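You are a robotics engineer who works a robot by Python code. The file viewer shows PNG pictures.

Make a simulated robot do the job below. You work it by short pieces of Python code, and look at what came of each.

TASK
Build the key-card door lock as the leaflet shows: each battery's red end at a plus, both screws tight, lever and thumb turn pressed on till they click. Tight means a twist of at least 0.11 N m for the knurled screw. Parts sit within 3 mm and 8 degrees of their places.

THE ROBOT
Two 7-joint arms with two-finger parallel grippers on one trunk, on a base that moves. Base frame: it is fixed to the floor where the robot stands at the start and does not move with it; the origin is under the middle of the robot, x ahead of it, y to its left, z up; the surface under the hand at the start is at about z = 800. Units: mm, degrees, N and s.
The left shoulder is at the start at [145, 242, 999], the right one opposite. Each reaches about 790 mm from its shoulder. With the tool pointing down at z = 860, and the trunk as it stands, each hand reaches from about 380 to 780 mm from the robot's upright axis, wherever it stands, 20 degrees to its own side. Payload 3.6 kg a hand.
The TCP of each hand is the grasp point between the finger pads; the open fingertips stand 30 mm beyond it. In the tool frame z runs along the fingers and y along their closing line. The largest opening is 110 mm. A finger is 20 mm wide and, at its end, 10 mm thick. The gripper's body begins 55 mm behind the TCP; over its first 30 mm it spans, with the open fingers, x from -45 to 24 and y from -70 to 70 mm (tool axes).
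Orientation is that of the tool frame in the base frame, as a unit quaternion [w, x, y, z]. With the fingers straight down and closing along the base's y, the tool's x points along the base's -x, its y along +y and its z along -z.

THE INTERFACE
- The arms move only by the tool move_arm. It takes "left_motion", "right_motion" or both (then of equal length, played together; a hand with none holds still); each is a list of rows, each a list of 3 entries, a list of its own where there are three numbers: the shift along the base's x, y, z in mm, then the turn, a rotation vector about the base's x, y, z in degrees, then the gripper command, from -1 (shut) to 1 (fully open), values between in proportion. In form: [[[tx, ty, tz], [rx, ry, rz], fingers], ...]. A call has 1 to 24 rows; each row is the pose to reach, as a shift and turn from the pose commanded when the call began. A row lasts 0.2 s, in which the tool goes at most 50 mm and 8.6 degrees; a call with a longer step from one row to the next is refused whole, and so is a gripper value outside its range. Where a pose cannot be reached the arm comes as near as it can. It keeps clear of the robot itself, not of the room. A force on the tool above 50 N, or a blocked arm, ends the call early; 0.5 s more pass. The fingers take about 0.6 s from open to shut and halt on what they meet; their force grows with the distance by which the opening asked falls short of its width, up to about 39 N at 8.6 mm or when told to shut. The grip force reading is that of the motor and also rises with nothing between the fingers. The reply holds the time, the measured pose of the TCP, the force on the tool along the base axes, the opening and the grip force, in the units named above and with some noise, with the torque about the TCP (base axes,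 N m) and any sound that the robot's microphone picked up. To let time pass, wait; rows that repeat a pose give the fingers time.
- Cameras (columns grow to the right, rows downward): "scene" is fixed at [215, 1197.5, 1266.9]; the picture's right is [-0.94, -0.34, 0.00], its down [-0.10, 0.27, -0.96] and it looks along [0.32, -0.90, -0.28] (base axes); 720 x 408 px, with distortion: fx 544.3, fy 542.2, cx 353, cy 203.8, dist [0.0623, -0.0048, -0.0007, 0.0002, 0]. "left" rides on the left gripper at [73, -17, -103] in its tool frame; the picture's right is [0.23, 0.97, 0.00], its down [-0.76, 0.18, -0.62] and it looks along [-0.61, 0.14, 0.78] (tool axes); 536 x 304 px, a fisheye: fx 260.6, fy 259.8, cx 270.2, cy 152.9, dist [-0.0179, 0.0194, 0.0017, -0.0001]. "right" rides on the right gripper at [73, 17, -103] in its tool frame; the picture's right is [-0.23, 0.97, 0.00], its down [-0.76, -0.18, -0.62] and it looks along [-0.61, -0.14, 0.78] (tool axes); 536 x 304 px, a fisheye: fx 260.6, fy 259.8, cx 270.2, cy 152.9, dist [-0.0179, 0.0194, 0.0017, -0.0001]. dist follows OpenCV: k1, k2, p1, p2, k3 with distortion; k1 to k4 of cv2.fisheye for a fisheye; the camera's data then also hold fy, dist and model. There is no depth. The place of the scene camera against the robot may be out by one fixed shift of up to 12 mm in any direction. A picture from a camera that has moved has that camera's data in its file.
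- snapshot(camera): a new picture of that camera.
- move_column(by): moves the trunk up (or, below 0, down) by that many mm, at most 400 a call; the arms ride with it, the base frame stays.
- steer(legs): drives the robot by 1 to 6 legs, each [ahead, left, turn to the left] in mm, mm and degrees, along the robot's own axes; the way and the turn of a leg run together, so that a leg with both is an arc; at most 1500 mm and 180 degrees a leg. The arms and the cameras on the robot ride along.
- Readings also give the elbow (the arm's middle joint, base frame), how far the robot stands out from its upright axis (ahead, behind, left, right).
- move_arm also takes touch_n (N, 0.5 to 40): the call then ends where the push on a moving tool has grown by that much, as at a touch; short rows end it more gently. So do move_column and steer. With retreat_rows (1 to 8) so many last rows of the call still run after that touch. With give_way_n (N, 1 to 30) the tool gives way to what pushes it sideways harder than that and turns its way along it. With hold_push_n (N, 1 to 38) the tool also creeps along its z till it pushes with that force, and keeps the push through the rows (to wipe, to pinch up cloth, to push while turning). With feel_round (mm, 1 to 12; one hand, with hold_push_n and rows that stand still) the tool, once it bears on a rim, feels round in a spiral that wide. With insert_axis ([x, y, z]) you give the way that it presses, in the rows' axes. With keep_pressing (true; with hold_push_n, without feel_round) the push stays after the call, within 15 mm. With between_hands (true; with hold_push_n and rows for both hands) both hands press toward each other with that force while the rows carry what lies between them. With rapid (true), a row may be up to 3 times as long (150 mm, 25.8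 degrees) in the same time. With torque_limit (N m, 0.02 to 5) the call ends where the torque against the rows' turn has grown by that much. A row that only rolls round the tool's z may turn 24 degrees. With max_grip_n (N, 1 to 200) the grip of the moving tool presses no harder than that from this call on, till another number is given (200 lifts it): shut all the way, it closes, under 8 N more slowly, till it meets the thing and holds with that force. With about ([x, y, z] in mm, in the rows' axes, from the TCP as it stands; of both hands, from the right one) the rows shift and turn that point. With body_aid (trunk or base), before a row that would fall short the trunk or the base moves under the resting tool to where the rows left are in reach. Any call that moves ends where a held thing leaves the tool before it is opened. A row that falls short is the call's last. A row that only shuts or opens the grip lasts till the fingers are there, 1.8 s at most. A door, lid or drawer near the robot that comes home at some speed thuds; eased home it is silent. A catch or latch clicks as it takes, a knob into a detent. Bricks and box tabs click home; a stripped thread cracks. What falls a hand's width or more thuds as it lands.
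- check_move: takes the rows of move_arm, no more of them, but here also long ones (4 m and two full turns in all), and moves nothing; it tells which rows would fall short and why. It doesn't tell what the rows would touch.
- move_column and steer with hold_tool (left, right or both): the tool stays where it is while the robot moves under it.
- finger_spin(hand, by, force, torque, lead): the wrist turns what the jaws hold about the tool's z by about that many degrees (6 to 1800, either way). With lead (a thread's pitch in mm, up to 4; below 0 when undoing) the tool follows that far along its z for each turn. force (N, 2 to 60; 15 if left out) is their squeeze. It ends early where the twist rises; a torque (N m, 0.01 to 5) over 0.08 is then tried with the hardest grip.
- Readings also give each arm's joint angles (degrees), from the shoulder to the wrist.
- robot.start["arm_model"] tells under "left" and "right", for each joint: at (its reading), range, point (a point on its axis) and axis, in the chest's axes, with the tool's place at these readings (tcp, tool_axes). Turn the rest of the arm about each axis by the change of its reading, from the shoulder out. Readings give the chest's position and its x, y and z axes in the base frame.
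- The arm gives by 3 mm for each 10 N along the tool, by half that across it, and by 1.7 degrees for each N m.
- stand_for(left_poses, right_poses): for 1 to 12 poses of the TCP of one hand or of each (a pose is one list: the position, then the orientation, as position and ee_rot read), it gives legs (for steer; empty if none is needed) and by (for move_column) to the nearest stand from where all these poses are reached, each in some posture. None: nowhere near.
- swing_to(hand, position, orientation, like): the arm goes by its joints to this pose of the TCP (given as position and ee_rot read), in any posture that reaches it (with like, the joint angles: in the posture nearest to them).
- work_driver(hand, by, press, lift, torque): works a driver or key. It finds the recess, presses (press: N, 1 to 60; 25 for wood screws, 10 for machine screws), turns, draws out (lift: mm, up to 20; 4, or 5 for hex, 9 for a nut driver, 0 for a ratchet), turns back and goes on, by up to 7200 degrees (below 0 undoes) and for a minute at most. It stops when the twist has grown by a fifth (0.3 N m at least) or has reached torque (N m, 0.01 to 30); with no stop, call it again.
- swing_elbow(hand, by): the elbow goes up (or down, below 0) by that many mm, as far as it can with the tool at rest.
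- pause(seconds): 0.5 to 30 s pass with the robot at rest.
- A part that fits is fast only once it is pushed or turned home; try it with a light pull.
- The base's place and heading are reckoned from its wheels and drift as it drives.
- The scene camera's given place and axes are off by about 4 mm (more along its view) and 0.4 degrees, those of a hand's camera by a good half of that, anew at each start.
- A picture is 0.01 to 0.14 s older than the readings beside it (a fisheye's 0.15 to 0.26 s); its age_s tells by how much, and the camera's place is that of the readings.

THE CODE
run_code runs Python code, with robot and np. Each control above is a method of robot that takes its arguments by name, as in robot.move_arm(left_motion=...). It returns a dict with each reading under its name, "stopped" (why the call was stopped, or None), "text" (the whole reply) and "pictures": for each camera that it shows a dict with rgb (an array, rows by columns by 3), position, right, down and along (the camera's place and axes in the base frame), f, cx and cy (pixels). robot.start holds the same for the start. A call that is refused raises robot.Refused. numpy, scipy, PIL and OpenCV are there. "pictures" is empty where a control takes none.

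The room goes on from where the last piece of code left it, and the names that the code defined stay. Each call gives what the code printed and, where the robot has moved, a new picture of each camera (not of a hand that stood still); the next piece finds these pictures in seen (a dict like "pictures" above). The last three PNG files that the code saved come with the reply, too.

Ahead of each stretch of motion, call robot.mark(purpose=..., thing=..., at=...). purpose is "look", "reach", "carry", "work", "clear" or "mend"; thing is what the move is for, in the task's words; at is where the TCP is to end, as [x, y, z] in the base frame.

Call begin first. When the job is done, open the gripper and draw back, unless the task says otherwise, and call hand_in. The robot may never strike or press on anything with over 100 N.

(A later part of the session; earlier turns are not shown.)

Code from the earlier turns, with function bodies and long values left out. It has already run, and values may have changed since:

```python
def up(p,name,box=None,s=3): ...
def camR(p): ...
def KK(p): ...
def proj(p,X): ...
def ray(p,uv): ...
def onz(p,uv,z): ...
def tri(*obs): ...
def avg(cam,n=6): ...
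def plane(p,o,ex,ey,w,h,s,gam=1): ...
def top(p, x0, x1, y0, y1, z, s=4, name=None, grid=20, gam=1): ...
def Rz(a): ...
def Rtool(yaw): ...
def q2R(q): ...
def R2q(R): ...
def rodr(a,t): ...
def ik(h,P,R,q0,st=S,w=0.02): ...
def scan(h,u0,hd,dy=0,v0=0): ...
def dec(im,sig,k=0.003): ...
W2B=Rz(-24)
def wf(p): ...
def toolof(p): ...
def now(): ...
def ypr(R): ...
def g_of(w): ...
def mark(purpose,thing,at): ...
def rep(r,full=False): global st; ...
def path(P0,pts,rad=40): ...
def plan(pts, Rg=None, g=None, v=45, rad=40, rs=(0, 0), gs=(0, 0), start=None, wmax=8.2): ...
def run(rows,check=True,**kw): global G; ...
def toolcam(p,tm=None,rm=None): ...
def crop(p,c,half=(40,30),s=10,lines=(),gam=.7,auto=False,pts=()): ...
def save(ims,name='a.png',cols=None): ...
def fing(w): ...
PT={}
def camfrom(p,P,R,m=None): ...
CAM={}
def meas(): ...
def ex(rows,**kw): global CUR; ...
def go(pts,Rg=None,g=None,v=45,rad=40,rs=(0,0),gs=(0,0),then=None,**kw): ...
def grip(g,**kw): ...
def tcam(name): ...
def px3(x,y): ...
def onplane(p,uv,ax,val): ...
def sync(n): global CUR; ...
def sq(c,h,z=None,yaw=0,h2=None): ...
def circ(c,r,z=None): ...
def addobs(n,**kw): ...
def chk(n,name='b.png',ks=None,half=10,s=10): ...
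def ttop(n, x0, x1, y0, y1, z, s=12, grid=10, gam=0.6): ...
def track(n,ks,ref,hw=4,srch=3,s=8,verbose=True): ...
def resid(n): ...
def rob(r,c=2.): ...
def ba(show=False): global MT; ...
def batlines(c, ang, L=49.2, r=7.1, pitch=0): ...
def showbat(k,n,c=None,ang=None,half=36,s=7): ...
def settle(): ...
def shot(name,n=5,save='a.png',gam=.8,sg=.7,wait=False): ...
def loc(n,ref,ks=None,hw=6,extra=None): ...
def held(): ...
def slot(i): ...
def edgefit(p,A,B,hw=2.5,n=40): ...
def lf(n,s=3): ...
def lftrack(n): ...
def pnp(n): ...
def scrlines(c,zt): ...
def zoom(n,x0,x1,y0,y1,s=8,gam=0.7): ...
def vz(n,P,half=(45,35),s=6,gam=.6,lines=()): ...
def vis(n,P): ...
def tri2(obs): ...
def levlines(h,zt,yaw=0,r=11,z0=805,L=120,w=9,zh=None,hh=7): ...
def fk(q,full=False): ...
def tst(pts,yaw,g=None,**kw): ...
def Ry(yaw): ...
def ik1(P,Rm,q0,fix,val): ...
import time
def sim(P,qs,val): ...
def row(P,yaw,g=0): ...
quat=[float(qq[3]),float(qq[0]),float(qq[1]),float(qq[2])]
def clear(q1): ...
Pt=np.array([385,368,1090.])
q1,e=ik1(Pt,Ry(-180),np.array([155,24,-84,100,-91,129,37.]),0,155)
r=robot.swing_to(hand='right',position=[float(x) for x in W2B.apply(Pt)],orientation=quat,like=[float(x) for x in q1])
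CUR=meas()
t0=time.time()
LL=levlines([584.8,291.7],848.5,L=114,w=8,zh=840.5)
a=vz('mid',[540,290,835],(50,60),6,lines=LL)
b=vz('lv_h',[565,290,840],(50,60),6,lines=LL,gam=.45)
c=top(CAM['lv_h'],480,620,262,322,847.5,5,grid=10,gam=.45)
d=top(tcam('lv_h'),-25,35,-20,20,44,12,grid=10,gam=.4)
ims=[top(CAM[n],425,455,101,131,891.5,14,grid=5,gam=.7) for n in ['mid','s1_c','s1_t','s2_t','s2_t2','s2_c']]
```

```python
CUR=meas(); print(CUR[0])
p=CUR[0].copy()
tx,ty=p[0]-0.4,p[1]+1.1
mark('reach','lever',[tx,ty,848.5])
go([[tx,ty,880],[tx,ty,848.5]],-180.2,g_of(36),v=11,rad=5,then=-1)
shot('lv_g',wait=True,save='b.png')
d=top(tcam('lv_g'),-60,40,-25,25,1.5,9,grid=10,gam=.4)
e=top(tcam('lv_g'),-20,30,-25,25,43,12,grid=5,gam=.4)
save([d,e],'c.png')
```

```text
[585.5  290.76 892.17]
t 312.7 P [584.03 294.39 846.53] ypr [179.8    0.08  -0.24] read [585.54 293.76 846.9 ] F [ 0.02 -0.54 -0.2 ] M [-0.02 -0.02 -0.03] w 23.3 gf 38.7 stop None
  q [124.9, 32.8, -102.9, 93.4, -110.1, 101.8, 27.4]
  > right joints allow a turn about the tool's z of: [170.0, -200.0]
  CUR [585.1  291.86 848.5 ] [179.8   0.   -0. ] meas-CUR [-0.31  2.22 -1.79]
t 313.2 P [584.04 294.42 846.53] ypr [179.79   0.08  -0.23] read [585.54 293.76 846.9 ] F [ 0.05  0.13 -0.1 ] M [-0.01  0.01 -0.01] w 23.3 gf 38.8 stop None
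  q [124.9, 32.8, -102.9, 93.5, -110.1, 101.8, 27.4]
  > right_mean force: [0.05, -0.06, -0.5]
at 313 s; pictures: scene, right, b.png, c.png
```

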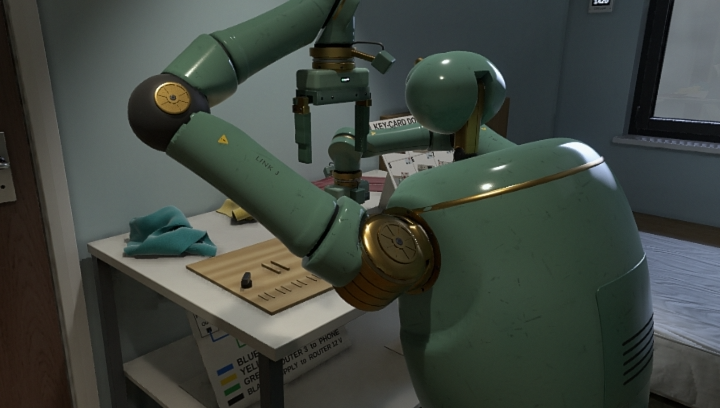

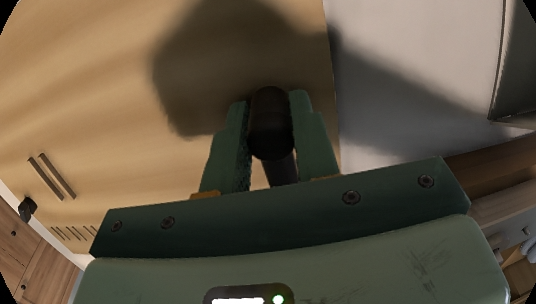

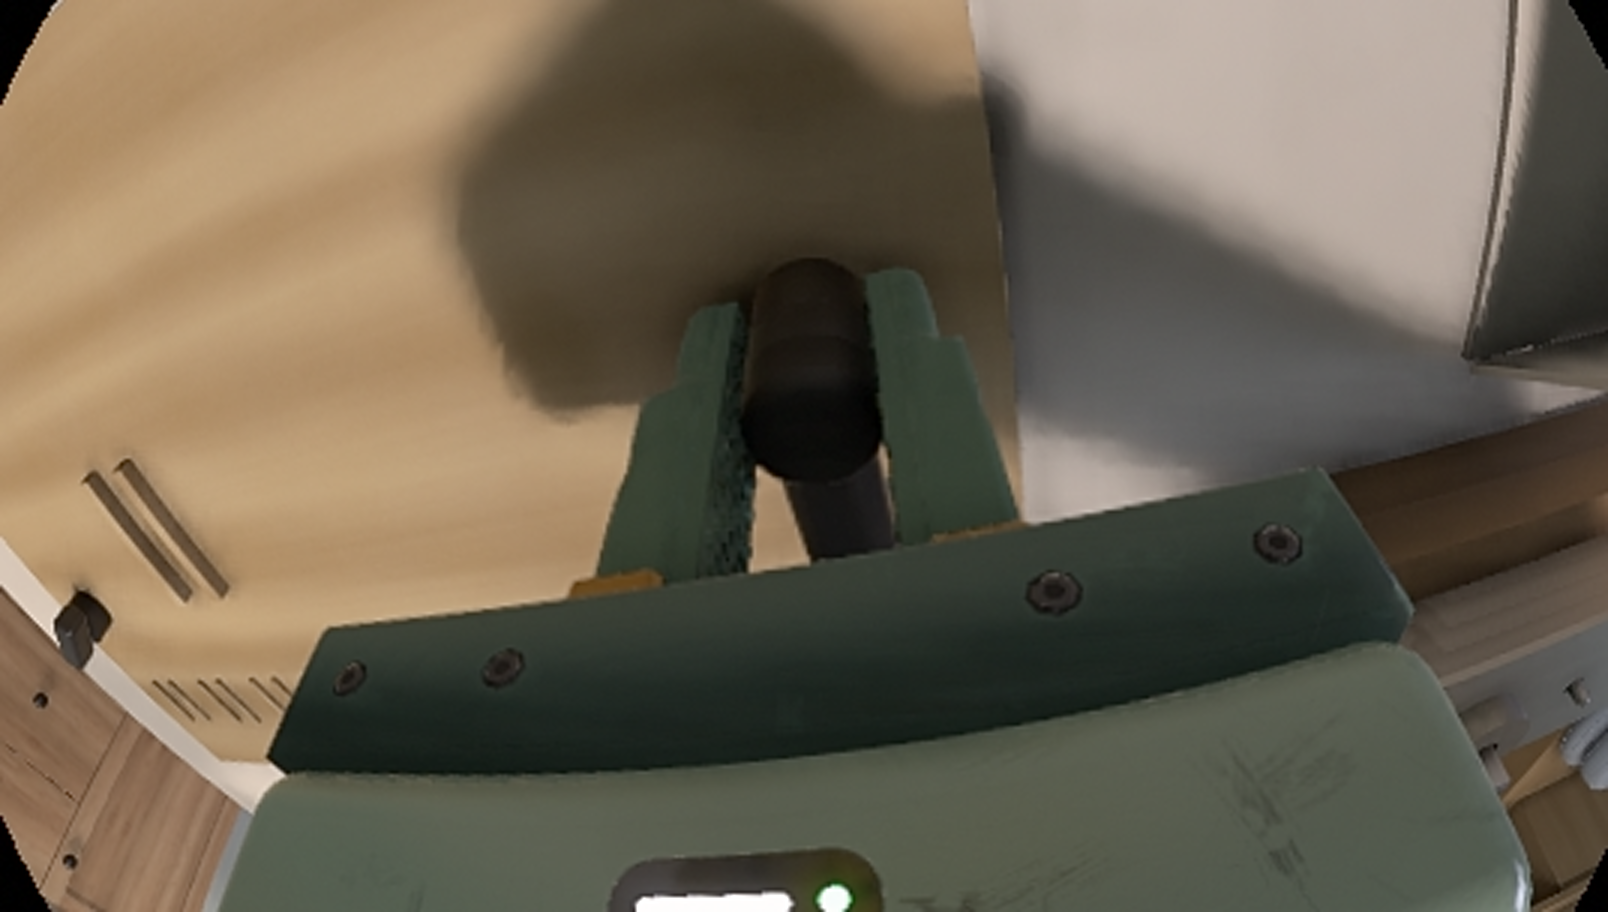

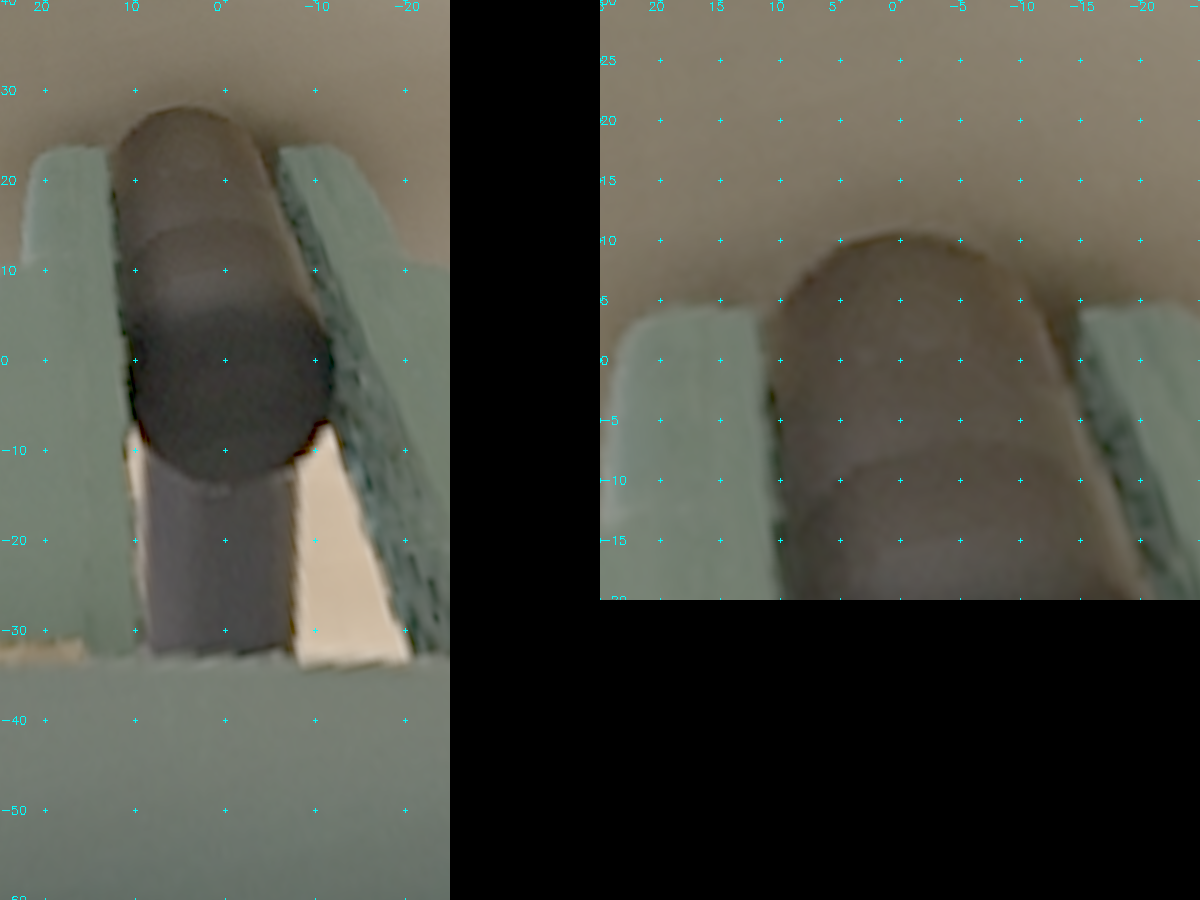

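```python
CUR=meas(); p=CUR[0].copy()
mark('carry','lever',[439.8,116.2,921])
go([[p[0],p[1],900],[490,200,990],[439.8,116.2,995],[439.8,116.2,985]],-180,-1,v=36,rad=[25,40,8])
go([[439.8,116.2,975]],-180,-1,v=5)
shot('lv_c',wait=True,save='a.png')
```

```text
t 315.9 P [438.62 114.   985.5 ] ypr [179.91   0.16   0.31] read [440.28 116.01 985.  ] F [-0.16  0.37 -1.7 ] M [-0.04 -0.07 -0.04] w 23.3 gf 39.3 stop None
  q [152.6, 70.5, -103.2, 117.9, -115.4, 135.3, -0.9]
  > right joints allow a turn about the tool's z of: [190.0, -170.0]
  CUR [439.8 116.2 985. ] [-180.    0.   -0.] meas-CUR [-0.35 -1.2   0.25]
t 316.8 P [438.18 115.11 978.4 ] ypr [179.79   0.17   0.29] read [440.4  114.75 977.9 ] F [ 1.42 -0.24 -1.3 ] M [ 0.02 -0.06 -0.04] w 23.3 gf 38.7 stop None
  q [151.5, 71.0, -103.1, 118.7, -115.3, 134.0, 0.2]
  > right joints allow a turn about the tool's z of: [190.0, -170.0]
  CUR [439.8 116.2 975. ] [-180.    0.   -0.] meas-CUR [-0.51 -1.27  3.15]
t 317.3 P [438.08 115.04 978.41] ypr [179.83   0.17   0.3 ] read [440.4  114.75 978.  ] F [-0.76  0.97 -0.9 ] M [ 0.03 -0.06  0.  ] w 23.3 gf 39.2 stop None
  q [151.5, 71.0, -103.1, 118.7, -115.3, 134.0, 0.2]
  > right_mean force: [0.2, 0.01, -1.49]
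at 317 s; pictures: scene, right, a.png
```

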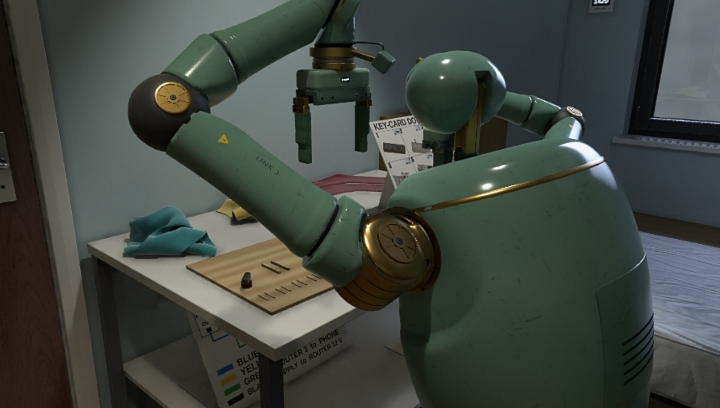

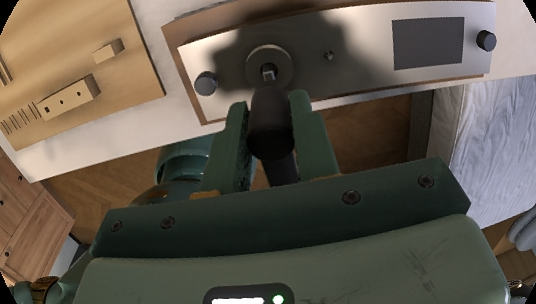

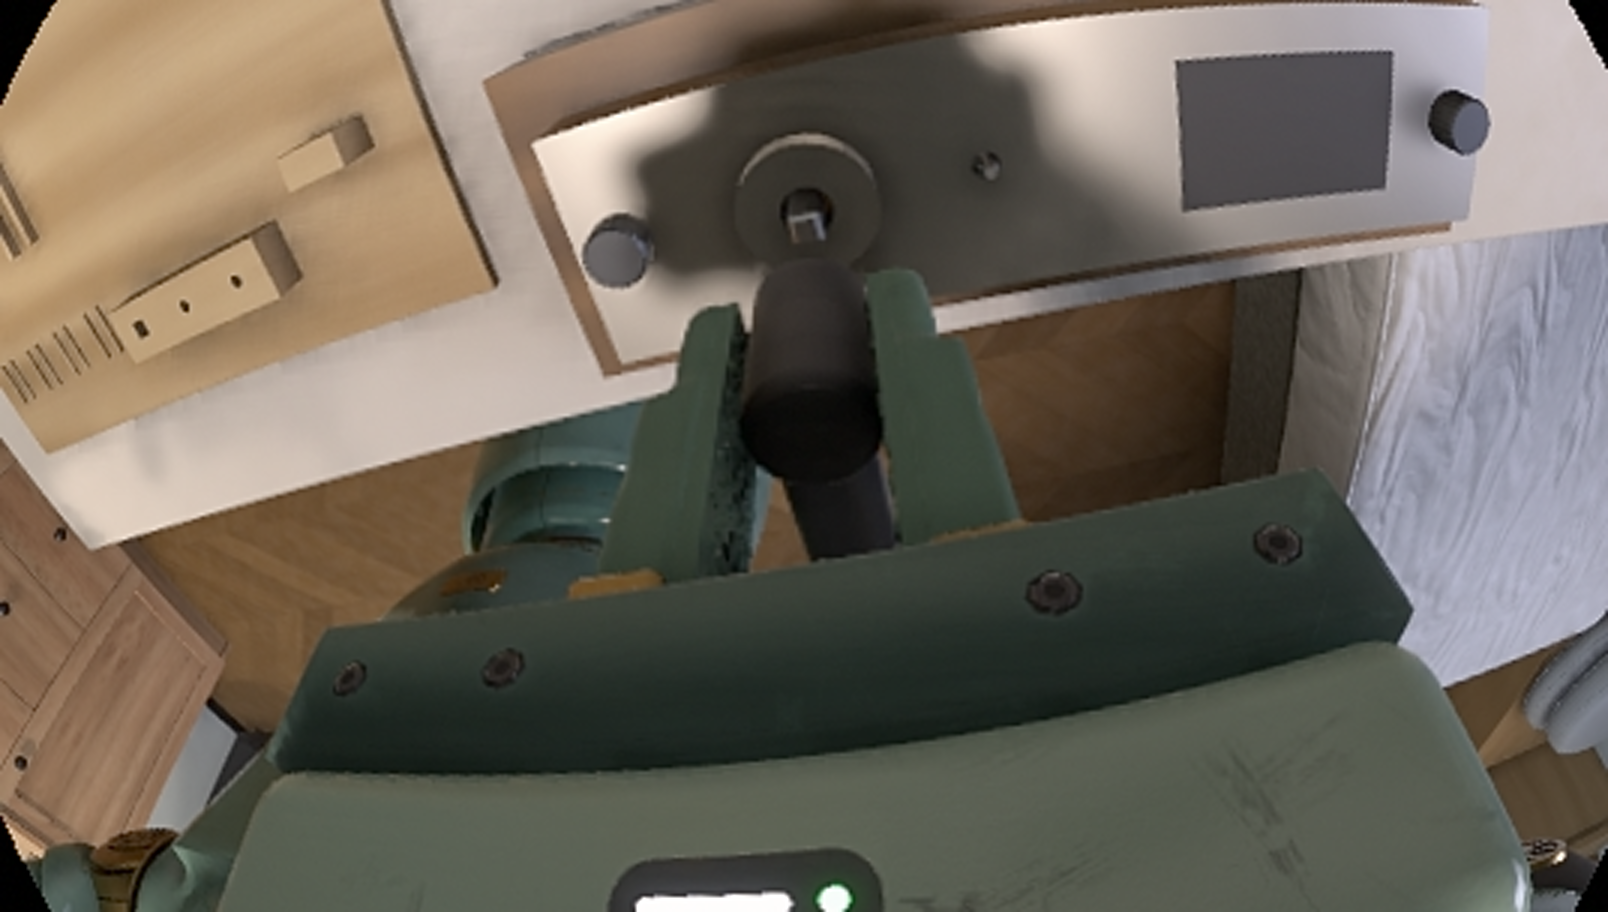

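```python
MK=['wFA','rackh','trayN','Mr2','Mr3','Mr4','MFA','MFB','shaft']
loc('lv_c','mid',MK)
print(CUR[0],ypr(CUR[1]))
a=top(CAM['lv_c'],425,455,101,131,891.5,20,grid=5,gam=.6)
b=top(CAM['lv_c'],415,465,91,141,877.5,12,grid=5,gam=.6)
e=top(tcam('lv_c'),-20,30,-25,25,42,12,grid=5,gam=.4)
save([a,b,e],'c.png')
```

```text
loc lv_c [439.34 114.71 977.87] [179.82   0.13   0.3 ] d [-0.05 -0.51  0.47  0.01 -0.04 -0.01] {'wFA': 0.3, 'rackh': 0.2, 'trayN': 0.7, 'Mr2': 0.0, 'Mr3': 0.2, 'Mr4': 0.1}
[439.34 114.71 977.87] [179.82   0.13   0.3 ]
at 317 s; pictures: c.png
```

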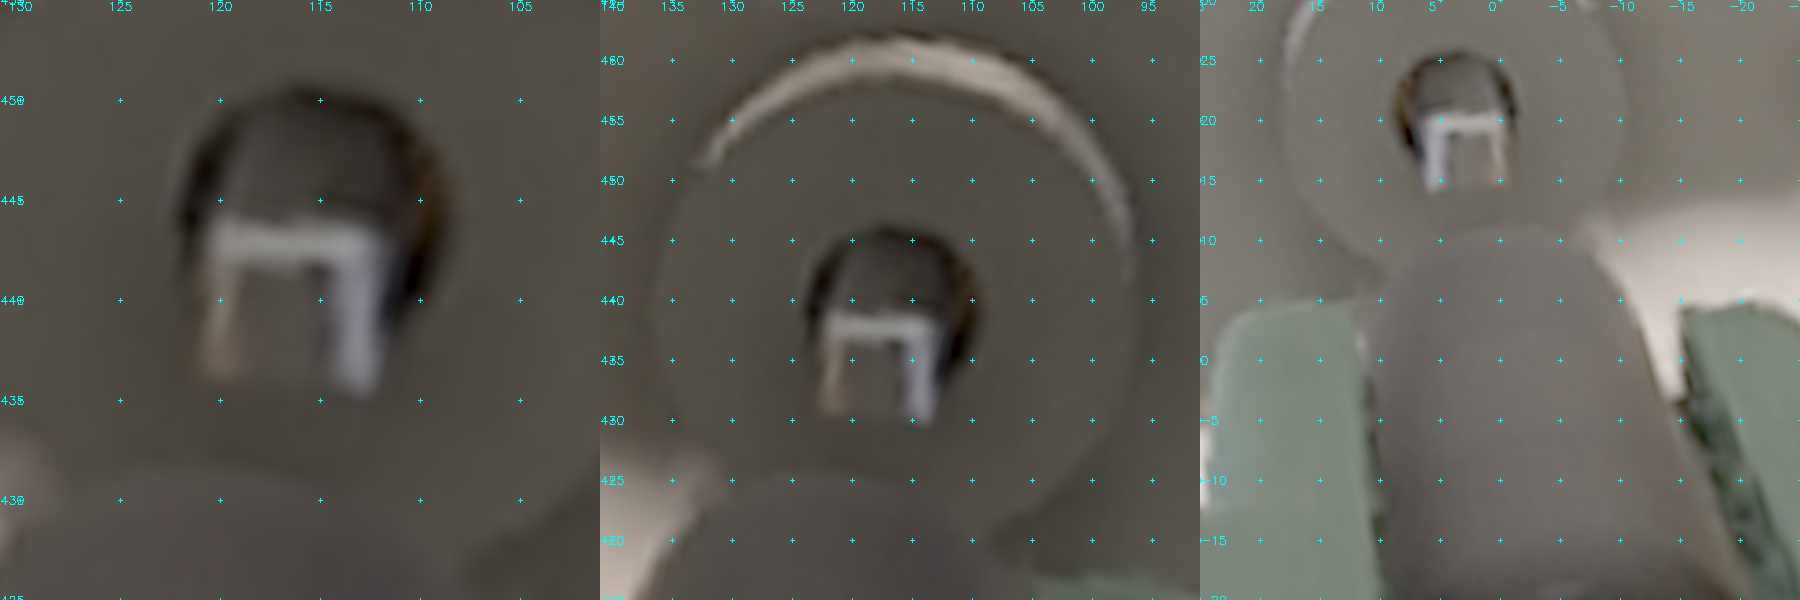

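```python
go([[439.2,115.9,960],[439.2,115.9,940]],-182,-1,v=8,rad=5)
shot('lv_p',wait=True,save='a.png')
loc('lv_p','lv_c',MK)
bt=np.array([0.1,-0.6,42]); print(held())
```

```text
t 319.0 P [439.92 115.03 938.89] ypr [178.4    0.24  -0.05] read [440.96 115.22 937.8 ] F [-0.48  0.33 -1.4 ] M [ 0.   -0.01 -0.01] w 23.3 gf 38.8 stop None
  q [145.6, 73.2, -103.1, 122.5, -115.8, 127.6, 6.3]
  > right joints allow a turn about the tool's z of: [170.0, -180.0]
  CUR [439.2 115.9 940. ] [178.   0.  -0.] meas-CUR [ 1.24 -0.78 -1.66]
t 319.5 P [439.94 115.16 939.11] ypr [178.39   0.26  -0.06] read [441.01 115.35 938.  ] F [-0.56  0.52 -1.  ] M [-0.02 -0.02 -0.01] w 23.3 gf 38.9 stop None
  q [145.7, 73.2, -103.0, 122.4, -115.8, 127.7, 6.3]
  > right_mean force: [-0.42, -0.23, -1.67]
Traceback (most recent call last):
  File "code122", line 3, in <module>
    loc('lv_p','lv_c',MK)
    ~~~^^^^^^^^^^^^^^^^^^
  File "code51", line 6, in loc
    OBS.pop(n,None); track(n,ks,ref,hw=hw,srch=5 if it==0 else 2,verbose=False); o=OBS.pop(n)
                     ~~~~~^^^^^^^^^^^^^^^^^^^^^^^^^^^^^^^^^^^^^^^^^^^^^^^^^^^^^
  File "code31", line 8, in track
    X=onz(CAM[r],OBS[r][k],PT[k][2])
                 ~~~^^^
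KeyError: 'lv_c'
at 320 s; pictures: scene, right, a.png
```

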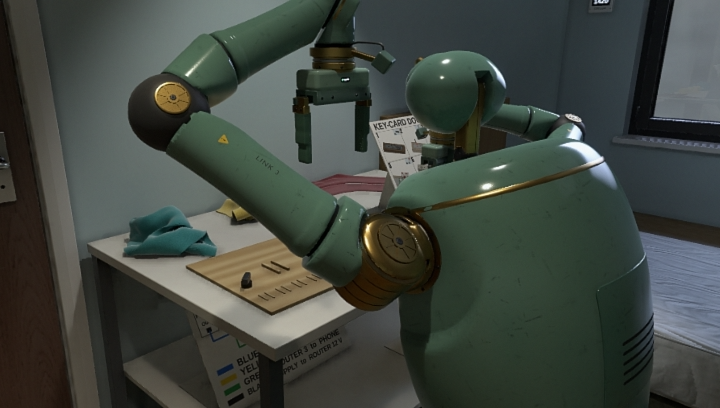

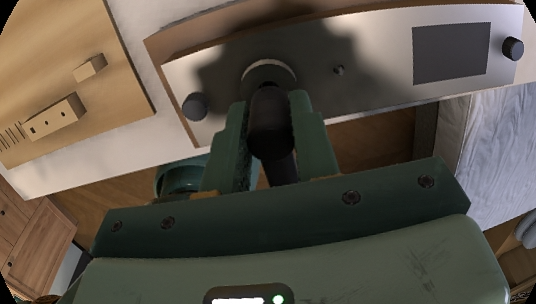

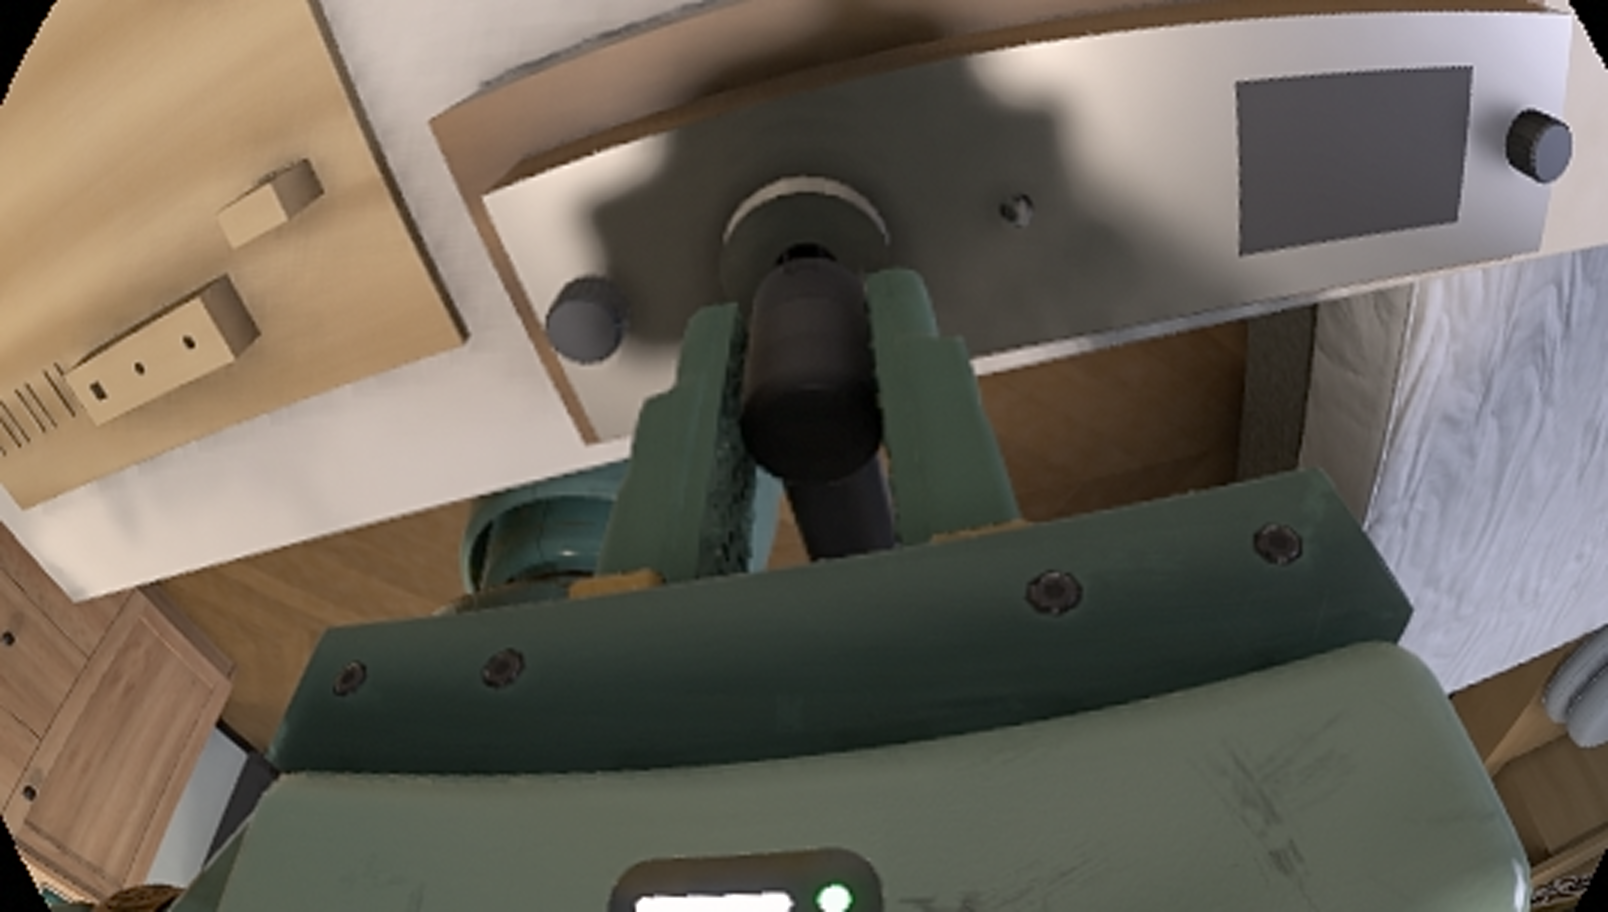

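```python
loc('lv_p','mid',MK)
bt=np.array([0.1,-0.6,42]); print(held())
b=top(CAM['lv_p'],415,465,91,141,877.5,12,grid=5,gam=.6)
b2=top(CAM['lv_c'],415,465,91,141,877.5,12,grid=5,gam=.6)
e=top(CAM['lv_p'],415,465,91,141,CUR[0][2]-42,12,grid=5,gam=.5)
save([b2,b,e],'c.png')
```

```text
loc lv_p [439.78 115.01 938.79] [178.38   0.25  -0.03] d [-0.37 -0.41 -0.13  0.03 -0.01 -0.01] {'wFA': 0.3, 'rackh': 0.1, 'trayN': 0.3, 'Mr2': 0.2, 'Mr3': 0.2, 'Mr4': 0.5}
[439.72 115.58 896.79]
at 320 s; pictures: c.png
```

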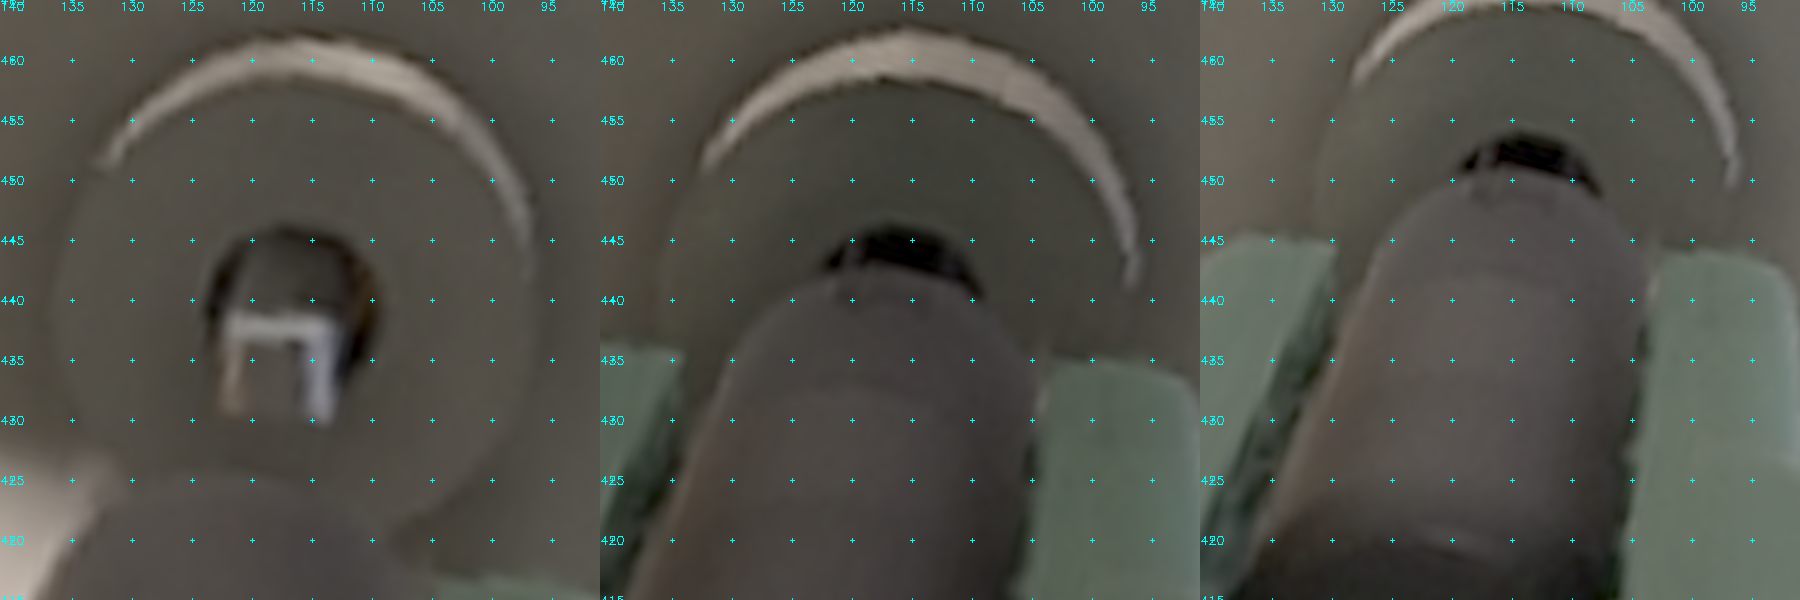

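```python
p=CUR[0].copy(); tx,ty=p[0]-0.35,p[1]+0.9
go([[tx,ty,936],[tx,ty,918.5]],None,-1,v=3,rad=1,touch_n=6)
shot('lv_in',wait=True,save='a.png')
loc('lv_in','mid',MK); print(held())
```

```text
t 321.6 P [439.03 116.98 920.17] ypr [178.38  -0.11   0.05] read [439.97 115.98 919.5 ] F [3.09 0.94 3.5 ] M [ 0.01 -0.15  0.01] w 23.3 gf 38.7 stop None
  q [142.7, 74.4, -103.0, 124.6, -116.2, 123.9, 9.2]
  > right joints allow a turn about the tool's z of: [170.0, -180.0]
  CUR [439.43 115.91 918.5 ] [178.38   0.25  -0.03] meas-CUR [0.07 0.57 1.34]
t 322.1 P [438.95 116.95 920.21] ypr [178.37  -0.17   0.07] read [439.87 115.94 919.5 ] F [ 2.14 -0.14  3.2 ] M [ 0.01 -0.13  0.02] w 23.3 gf 38.7 stop None
  q [142.7, 74.5, -103.0, 124.6, -116.2, 123.8, 9.2]
  > right_mean force: [1.98, -0.68, 3.63]


loc lv_in [439.06 116.4  919.6 ] [178.34  -0.18   0.06] d [-0.36  0.09  0.08 -0.01 -0.01 -0.03] {'wFA': 0.3, 'rackh': 0.2, 'trayN': 0.1, 'Mr2': 0.2, 'Mr3': 0.2, 'Mr4': 0.4}
[439.31 117.05 877.6 ]
at 322 s; pictures: scene, right, a.png
```

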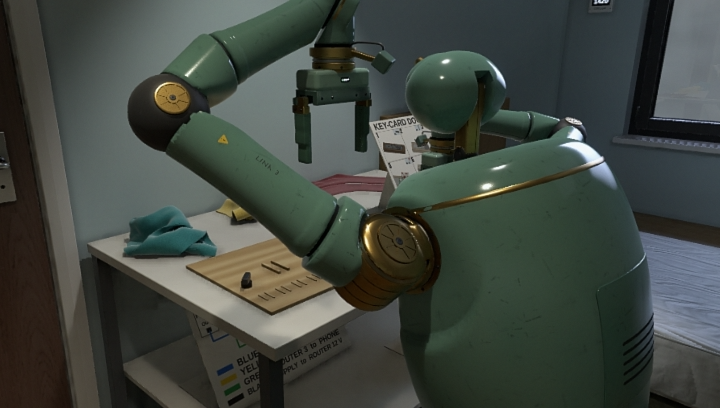

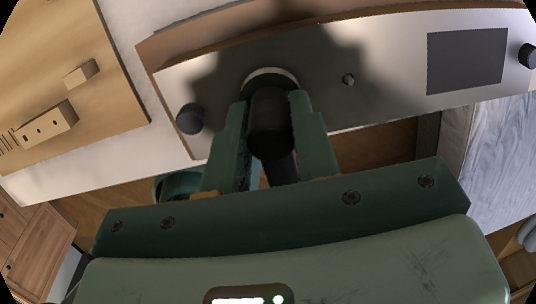

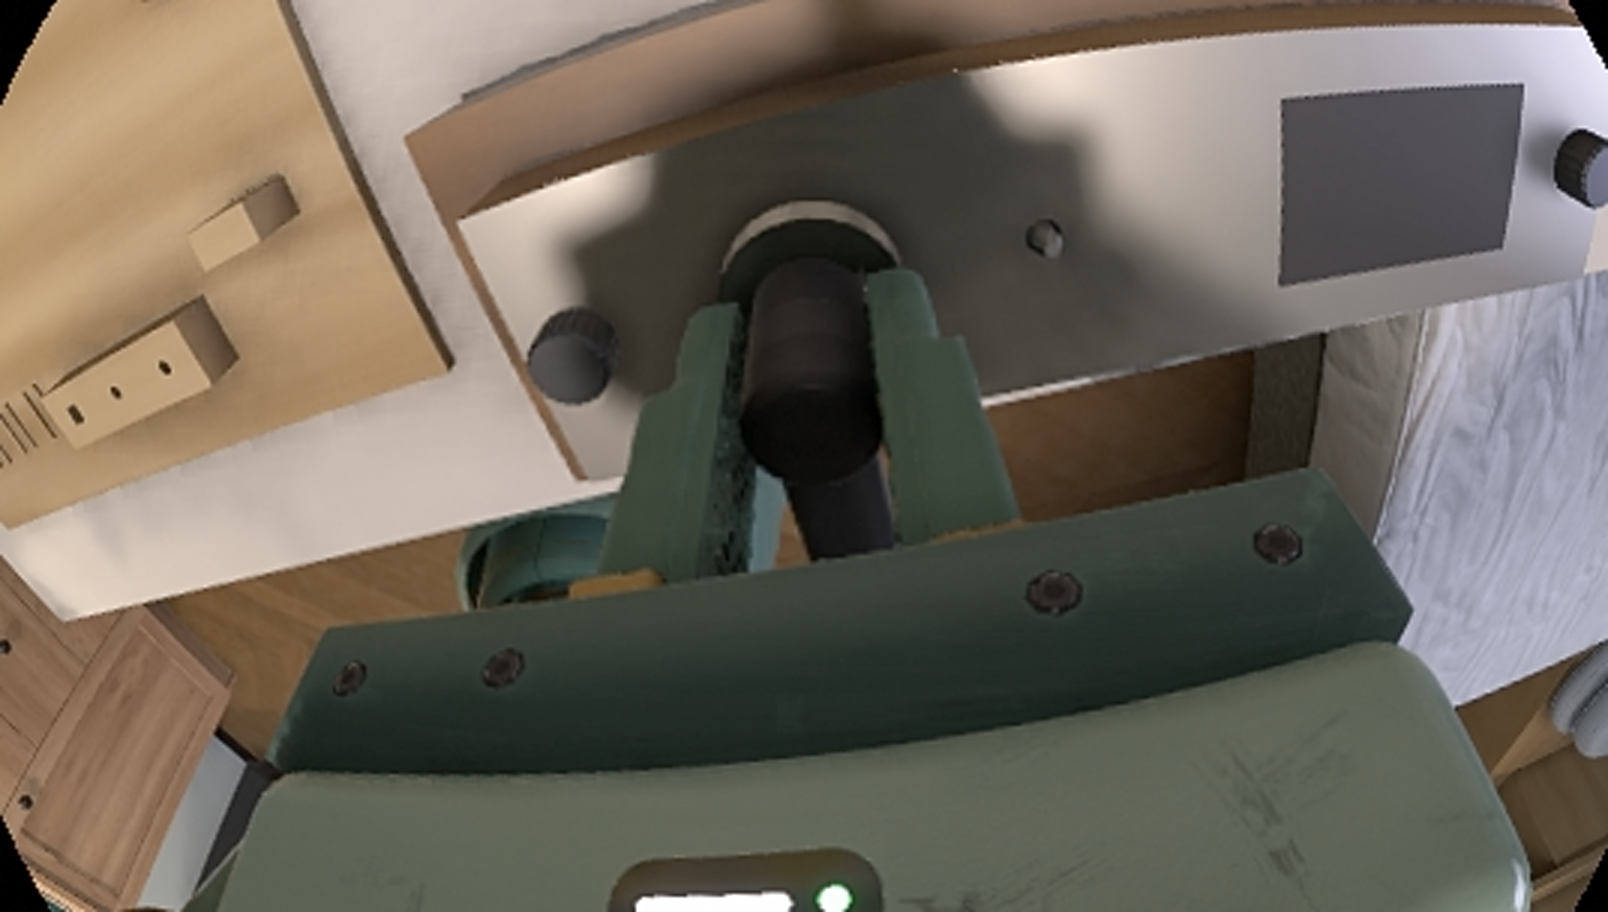

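```python
p=CUR[0].copy()
mark('work','lever',[p[0],p[1],p[2]-1])
dv=W2B.apply([0.3,0,0])
rows=[[[float(dv[0]),float(dv[1]),-z],[0,0,0],-1] for z in (1,2,3,4,5,5.8,5.8,5.8)]
r=robot.move_arm(right_motion=rows,touch_n=30); rep(r); print([l for l in r['text'].split('\n') if not l.startswith('left') and not l.startswith('chest')])
```

```text
t 323.9 P [439.29 116.98 917.82] ypr [178.38  -0.05  -0.04] read [440.9  116.83 918.6 ] F [ 3.2  -2.52 16.8 ] M [-0.04  0.11  0.02] w 23.3 gf 39.0 stop None
  q [142.3, 74.2, -103.0, 124.3, -116.3, 123.6, 9.2]
  > right_mean force: [1.14, -3.36, 16.0]
  > right joints allow a turn about the tool's z of: [160.0, -180.0]
  > heard: snap
['clock: 323.9', 'right_position: [450.3, -72.6, 918.6]', 'right_ee_rot: [0.0, 0.975, -0.222, 0.002]', 'right_contact_force: [1.9, -3.6, 16.8]', 'right_mean force: [1.14, -3.36, 16.0]', 'right_moment: [0.01, 0.12, 0.02]', 'right_grip_width: 23.3', 'right_grasp_force: 39.0', 'right_joint angles: [142.3, 74.2, -103.0, 124.3, -116.3, 123.6, 9.2]', 'right_elbow: [182.6, -175.7, 1052.2]', "right joints allow a turn about the tool's z of: [160.0, -180.0]", 'trunk travel left (down, up): [-118.0, 645.0]', 'robot x, y, heading: [177.1, 413.7, -23.8]', 'stands out: [546.0, 277.0, 483.0, 602.0]', 'heard: snap']
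at 324 s; pictures: scene
```

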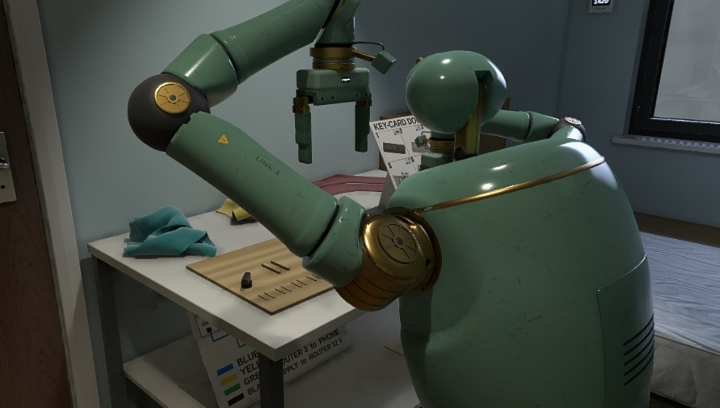

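```python
rows=[[[0,0,z],[0,0,0],-1] for z in (2.5,4.8,6.5,6.5,6.5)]
r=robot.move_arm(right_motion=rows); rep(r)
shot('lv_pull',wait=False,save='a.png')
loc('lv_pull','mid',MK); print(held())
b=top(CAM['lv_pull'],415,465,91,141,877.5,12,grid=5,gam=.5)
e=top(tcam('lv_pull'),-20,30,-25,25,42,12,grid=5,gam=.4)
e2=top(tcam('lv_c'),-20,30,-25,25,42,12,grid=5,gam=.4)
save([b,e,e2],'c.png')
```

```text
t 325.0 P [439.27 116.99 917.83] ypr [178.39  -0.05  -0.03] read [440.9  116.83 918.6 ] F [ 4.23 -2.61  1.1 ] M [-0.03 -0.05  0.01] w 23.3 gf 39.2 stop None
  q [142.4, 74.2, -102.8, 124.5, -116.3, 123.9, 9.3]
  > right_mean force: [3.01, -3.48, 0.98]
  > right joints allow a turn about the tool's z of: [180.0, -180.0]


loc lv_pull [440.06 116.7  918.67] [178.31  -0.07  -0.03] d [ 0.23 -0.08  0.11 -0.   -0.03 -0.08] {'wFA': 0.3, 'rackh': 0.1, 'trayN': 0.1, 'Mr2': 0.2, 'Mr3': 0.2, 'Mr4': 0.4}
[440.23 117.27 876.67]
at 325 s; pictures: scene, a.png, c.png
```

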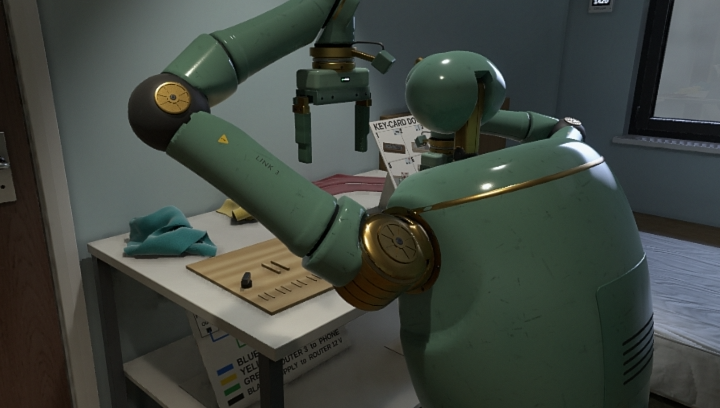

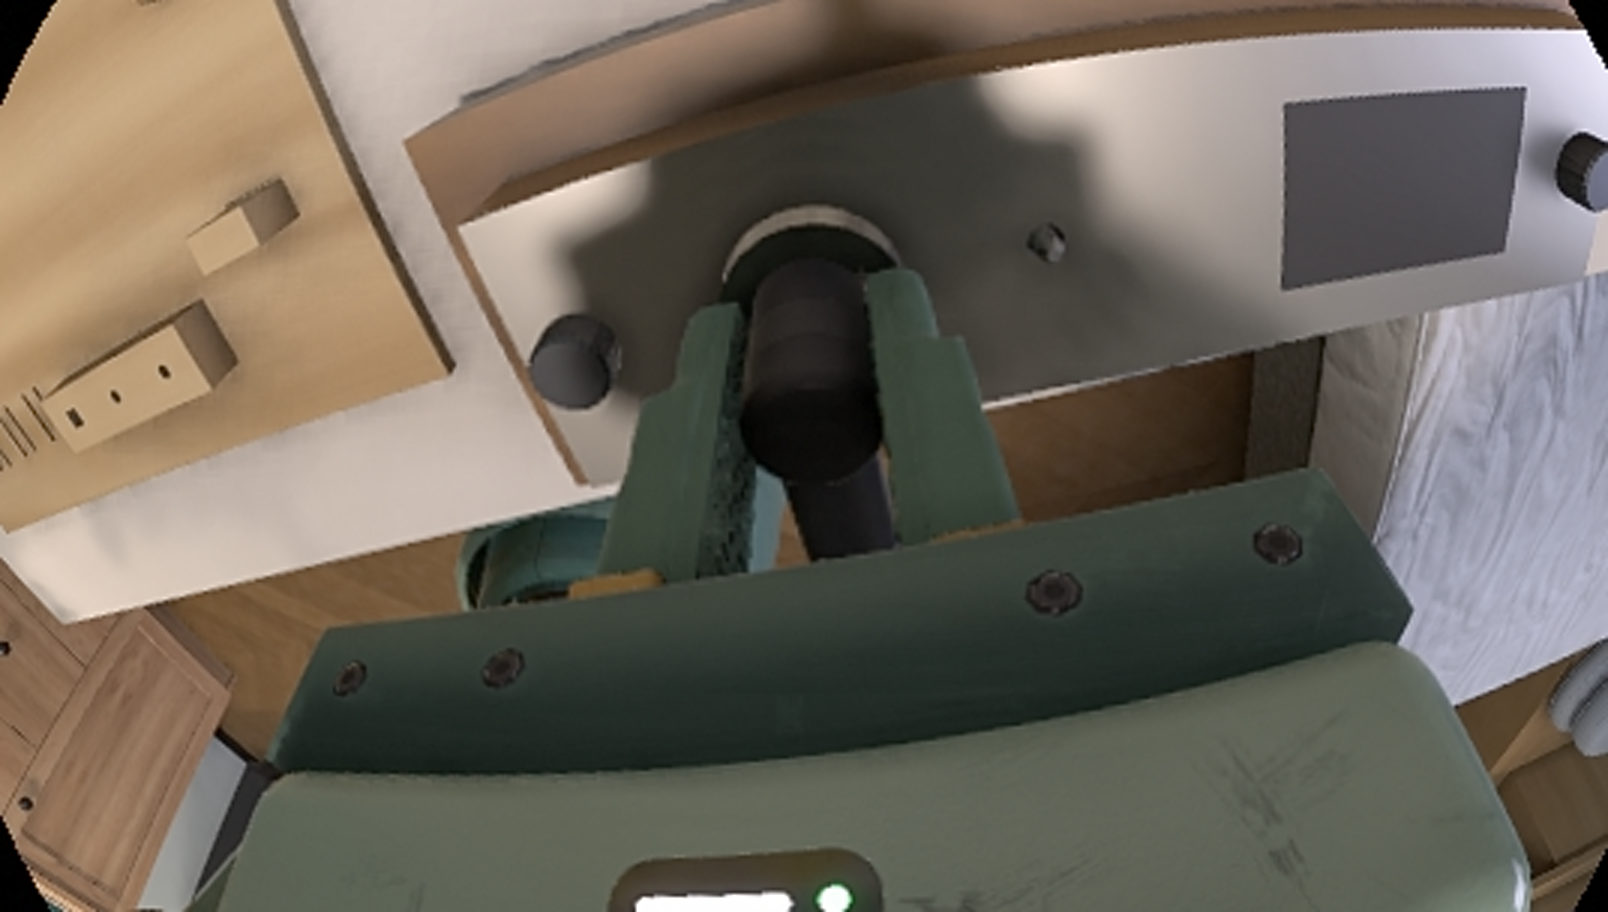

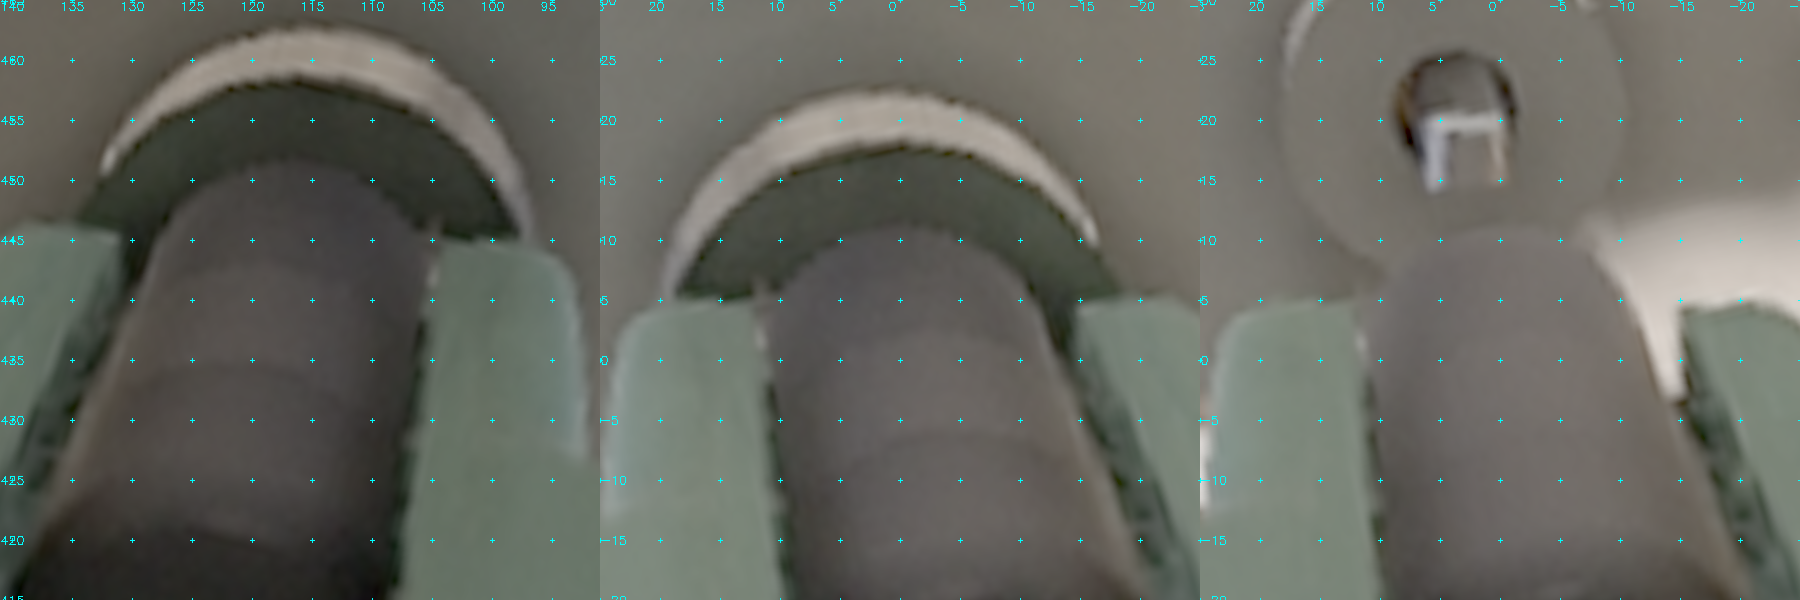

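```python
rows=[[[0.1,-0.1,z],[0,0,0],-1] for z in (1.5,2.9,2.9,2.9)]
r=robot.move_arm(right_motion=rows); rep(r)
P=[540,617,820]
L=[(n,tuple(np.round(vis(n,P)[1]).astype(int).tolist()),round(float(np.linalg.norm(CAM[n]['position']-np.array(P))))) for n in CAM if vis(n,P)[0]]
print(L)
names=[x[0] for x in sorted(L,key=lambda x:x[2])][:12]
save([vz(n,P,(40,35),5,gam=.5) for n in names],'c.png',4)
```

```text
t 325.9 P [439.25 116.99 917.85] ypr [178.39  -0.03  -0.02] read [440.9  116.83 918.6 ] F [ 4.31 -0.82 -6.2 ] M [-0.02 -0.08 -0.03] w 23.3 gf 39.3 stop None
  q [142.4, 74.3, -102.7, 124.6, -116.3, 123.9, 9.3]
  > right_mean force: [3.11, -2.25, -6.29]
  > right joints allow a turn about the tool's z of: [170.0, -180.0]
[('R1', (441, 86), 466), ('R0', (487, 158), 672), ('hub_h', (31, 136), 324), ('hub_g', (8, 166), 306), ('b3_h', (138, 175), 237), ('b3_h2', (137, 177), 235), ('b3_g', (135, 203), 223), ('b2_h', (226, 12), 147), ('b2_g', (211, 18), 128), ('s2_h', (7, 101), 315), ('s1_h', (25, 87), 282), ('s1_h2', (25, 87), 282), ('s1_g', (12, 96), 271), ('lv_h', (42, 183), 402), ('lv_g', (27, 209), 383)]
at 326 s; pictures: scene, c.png
```

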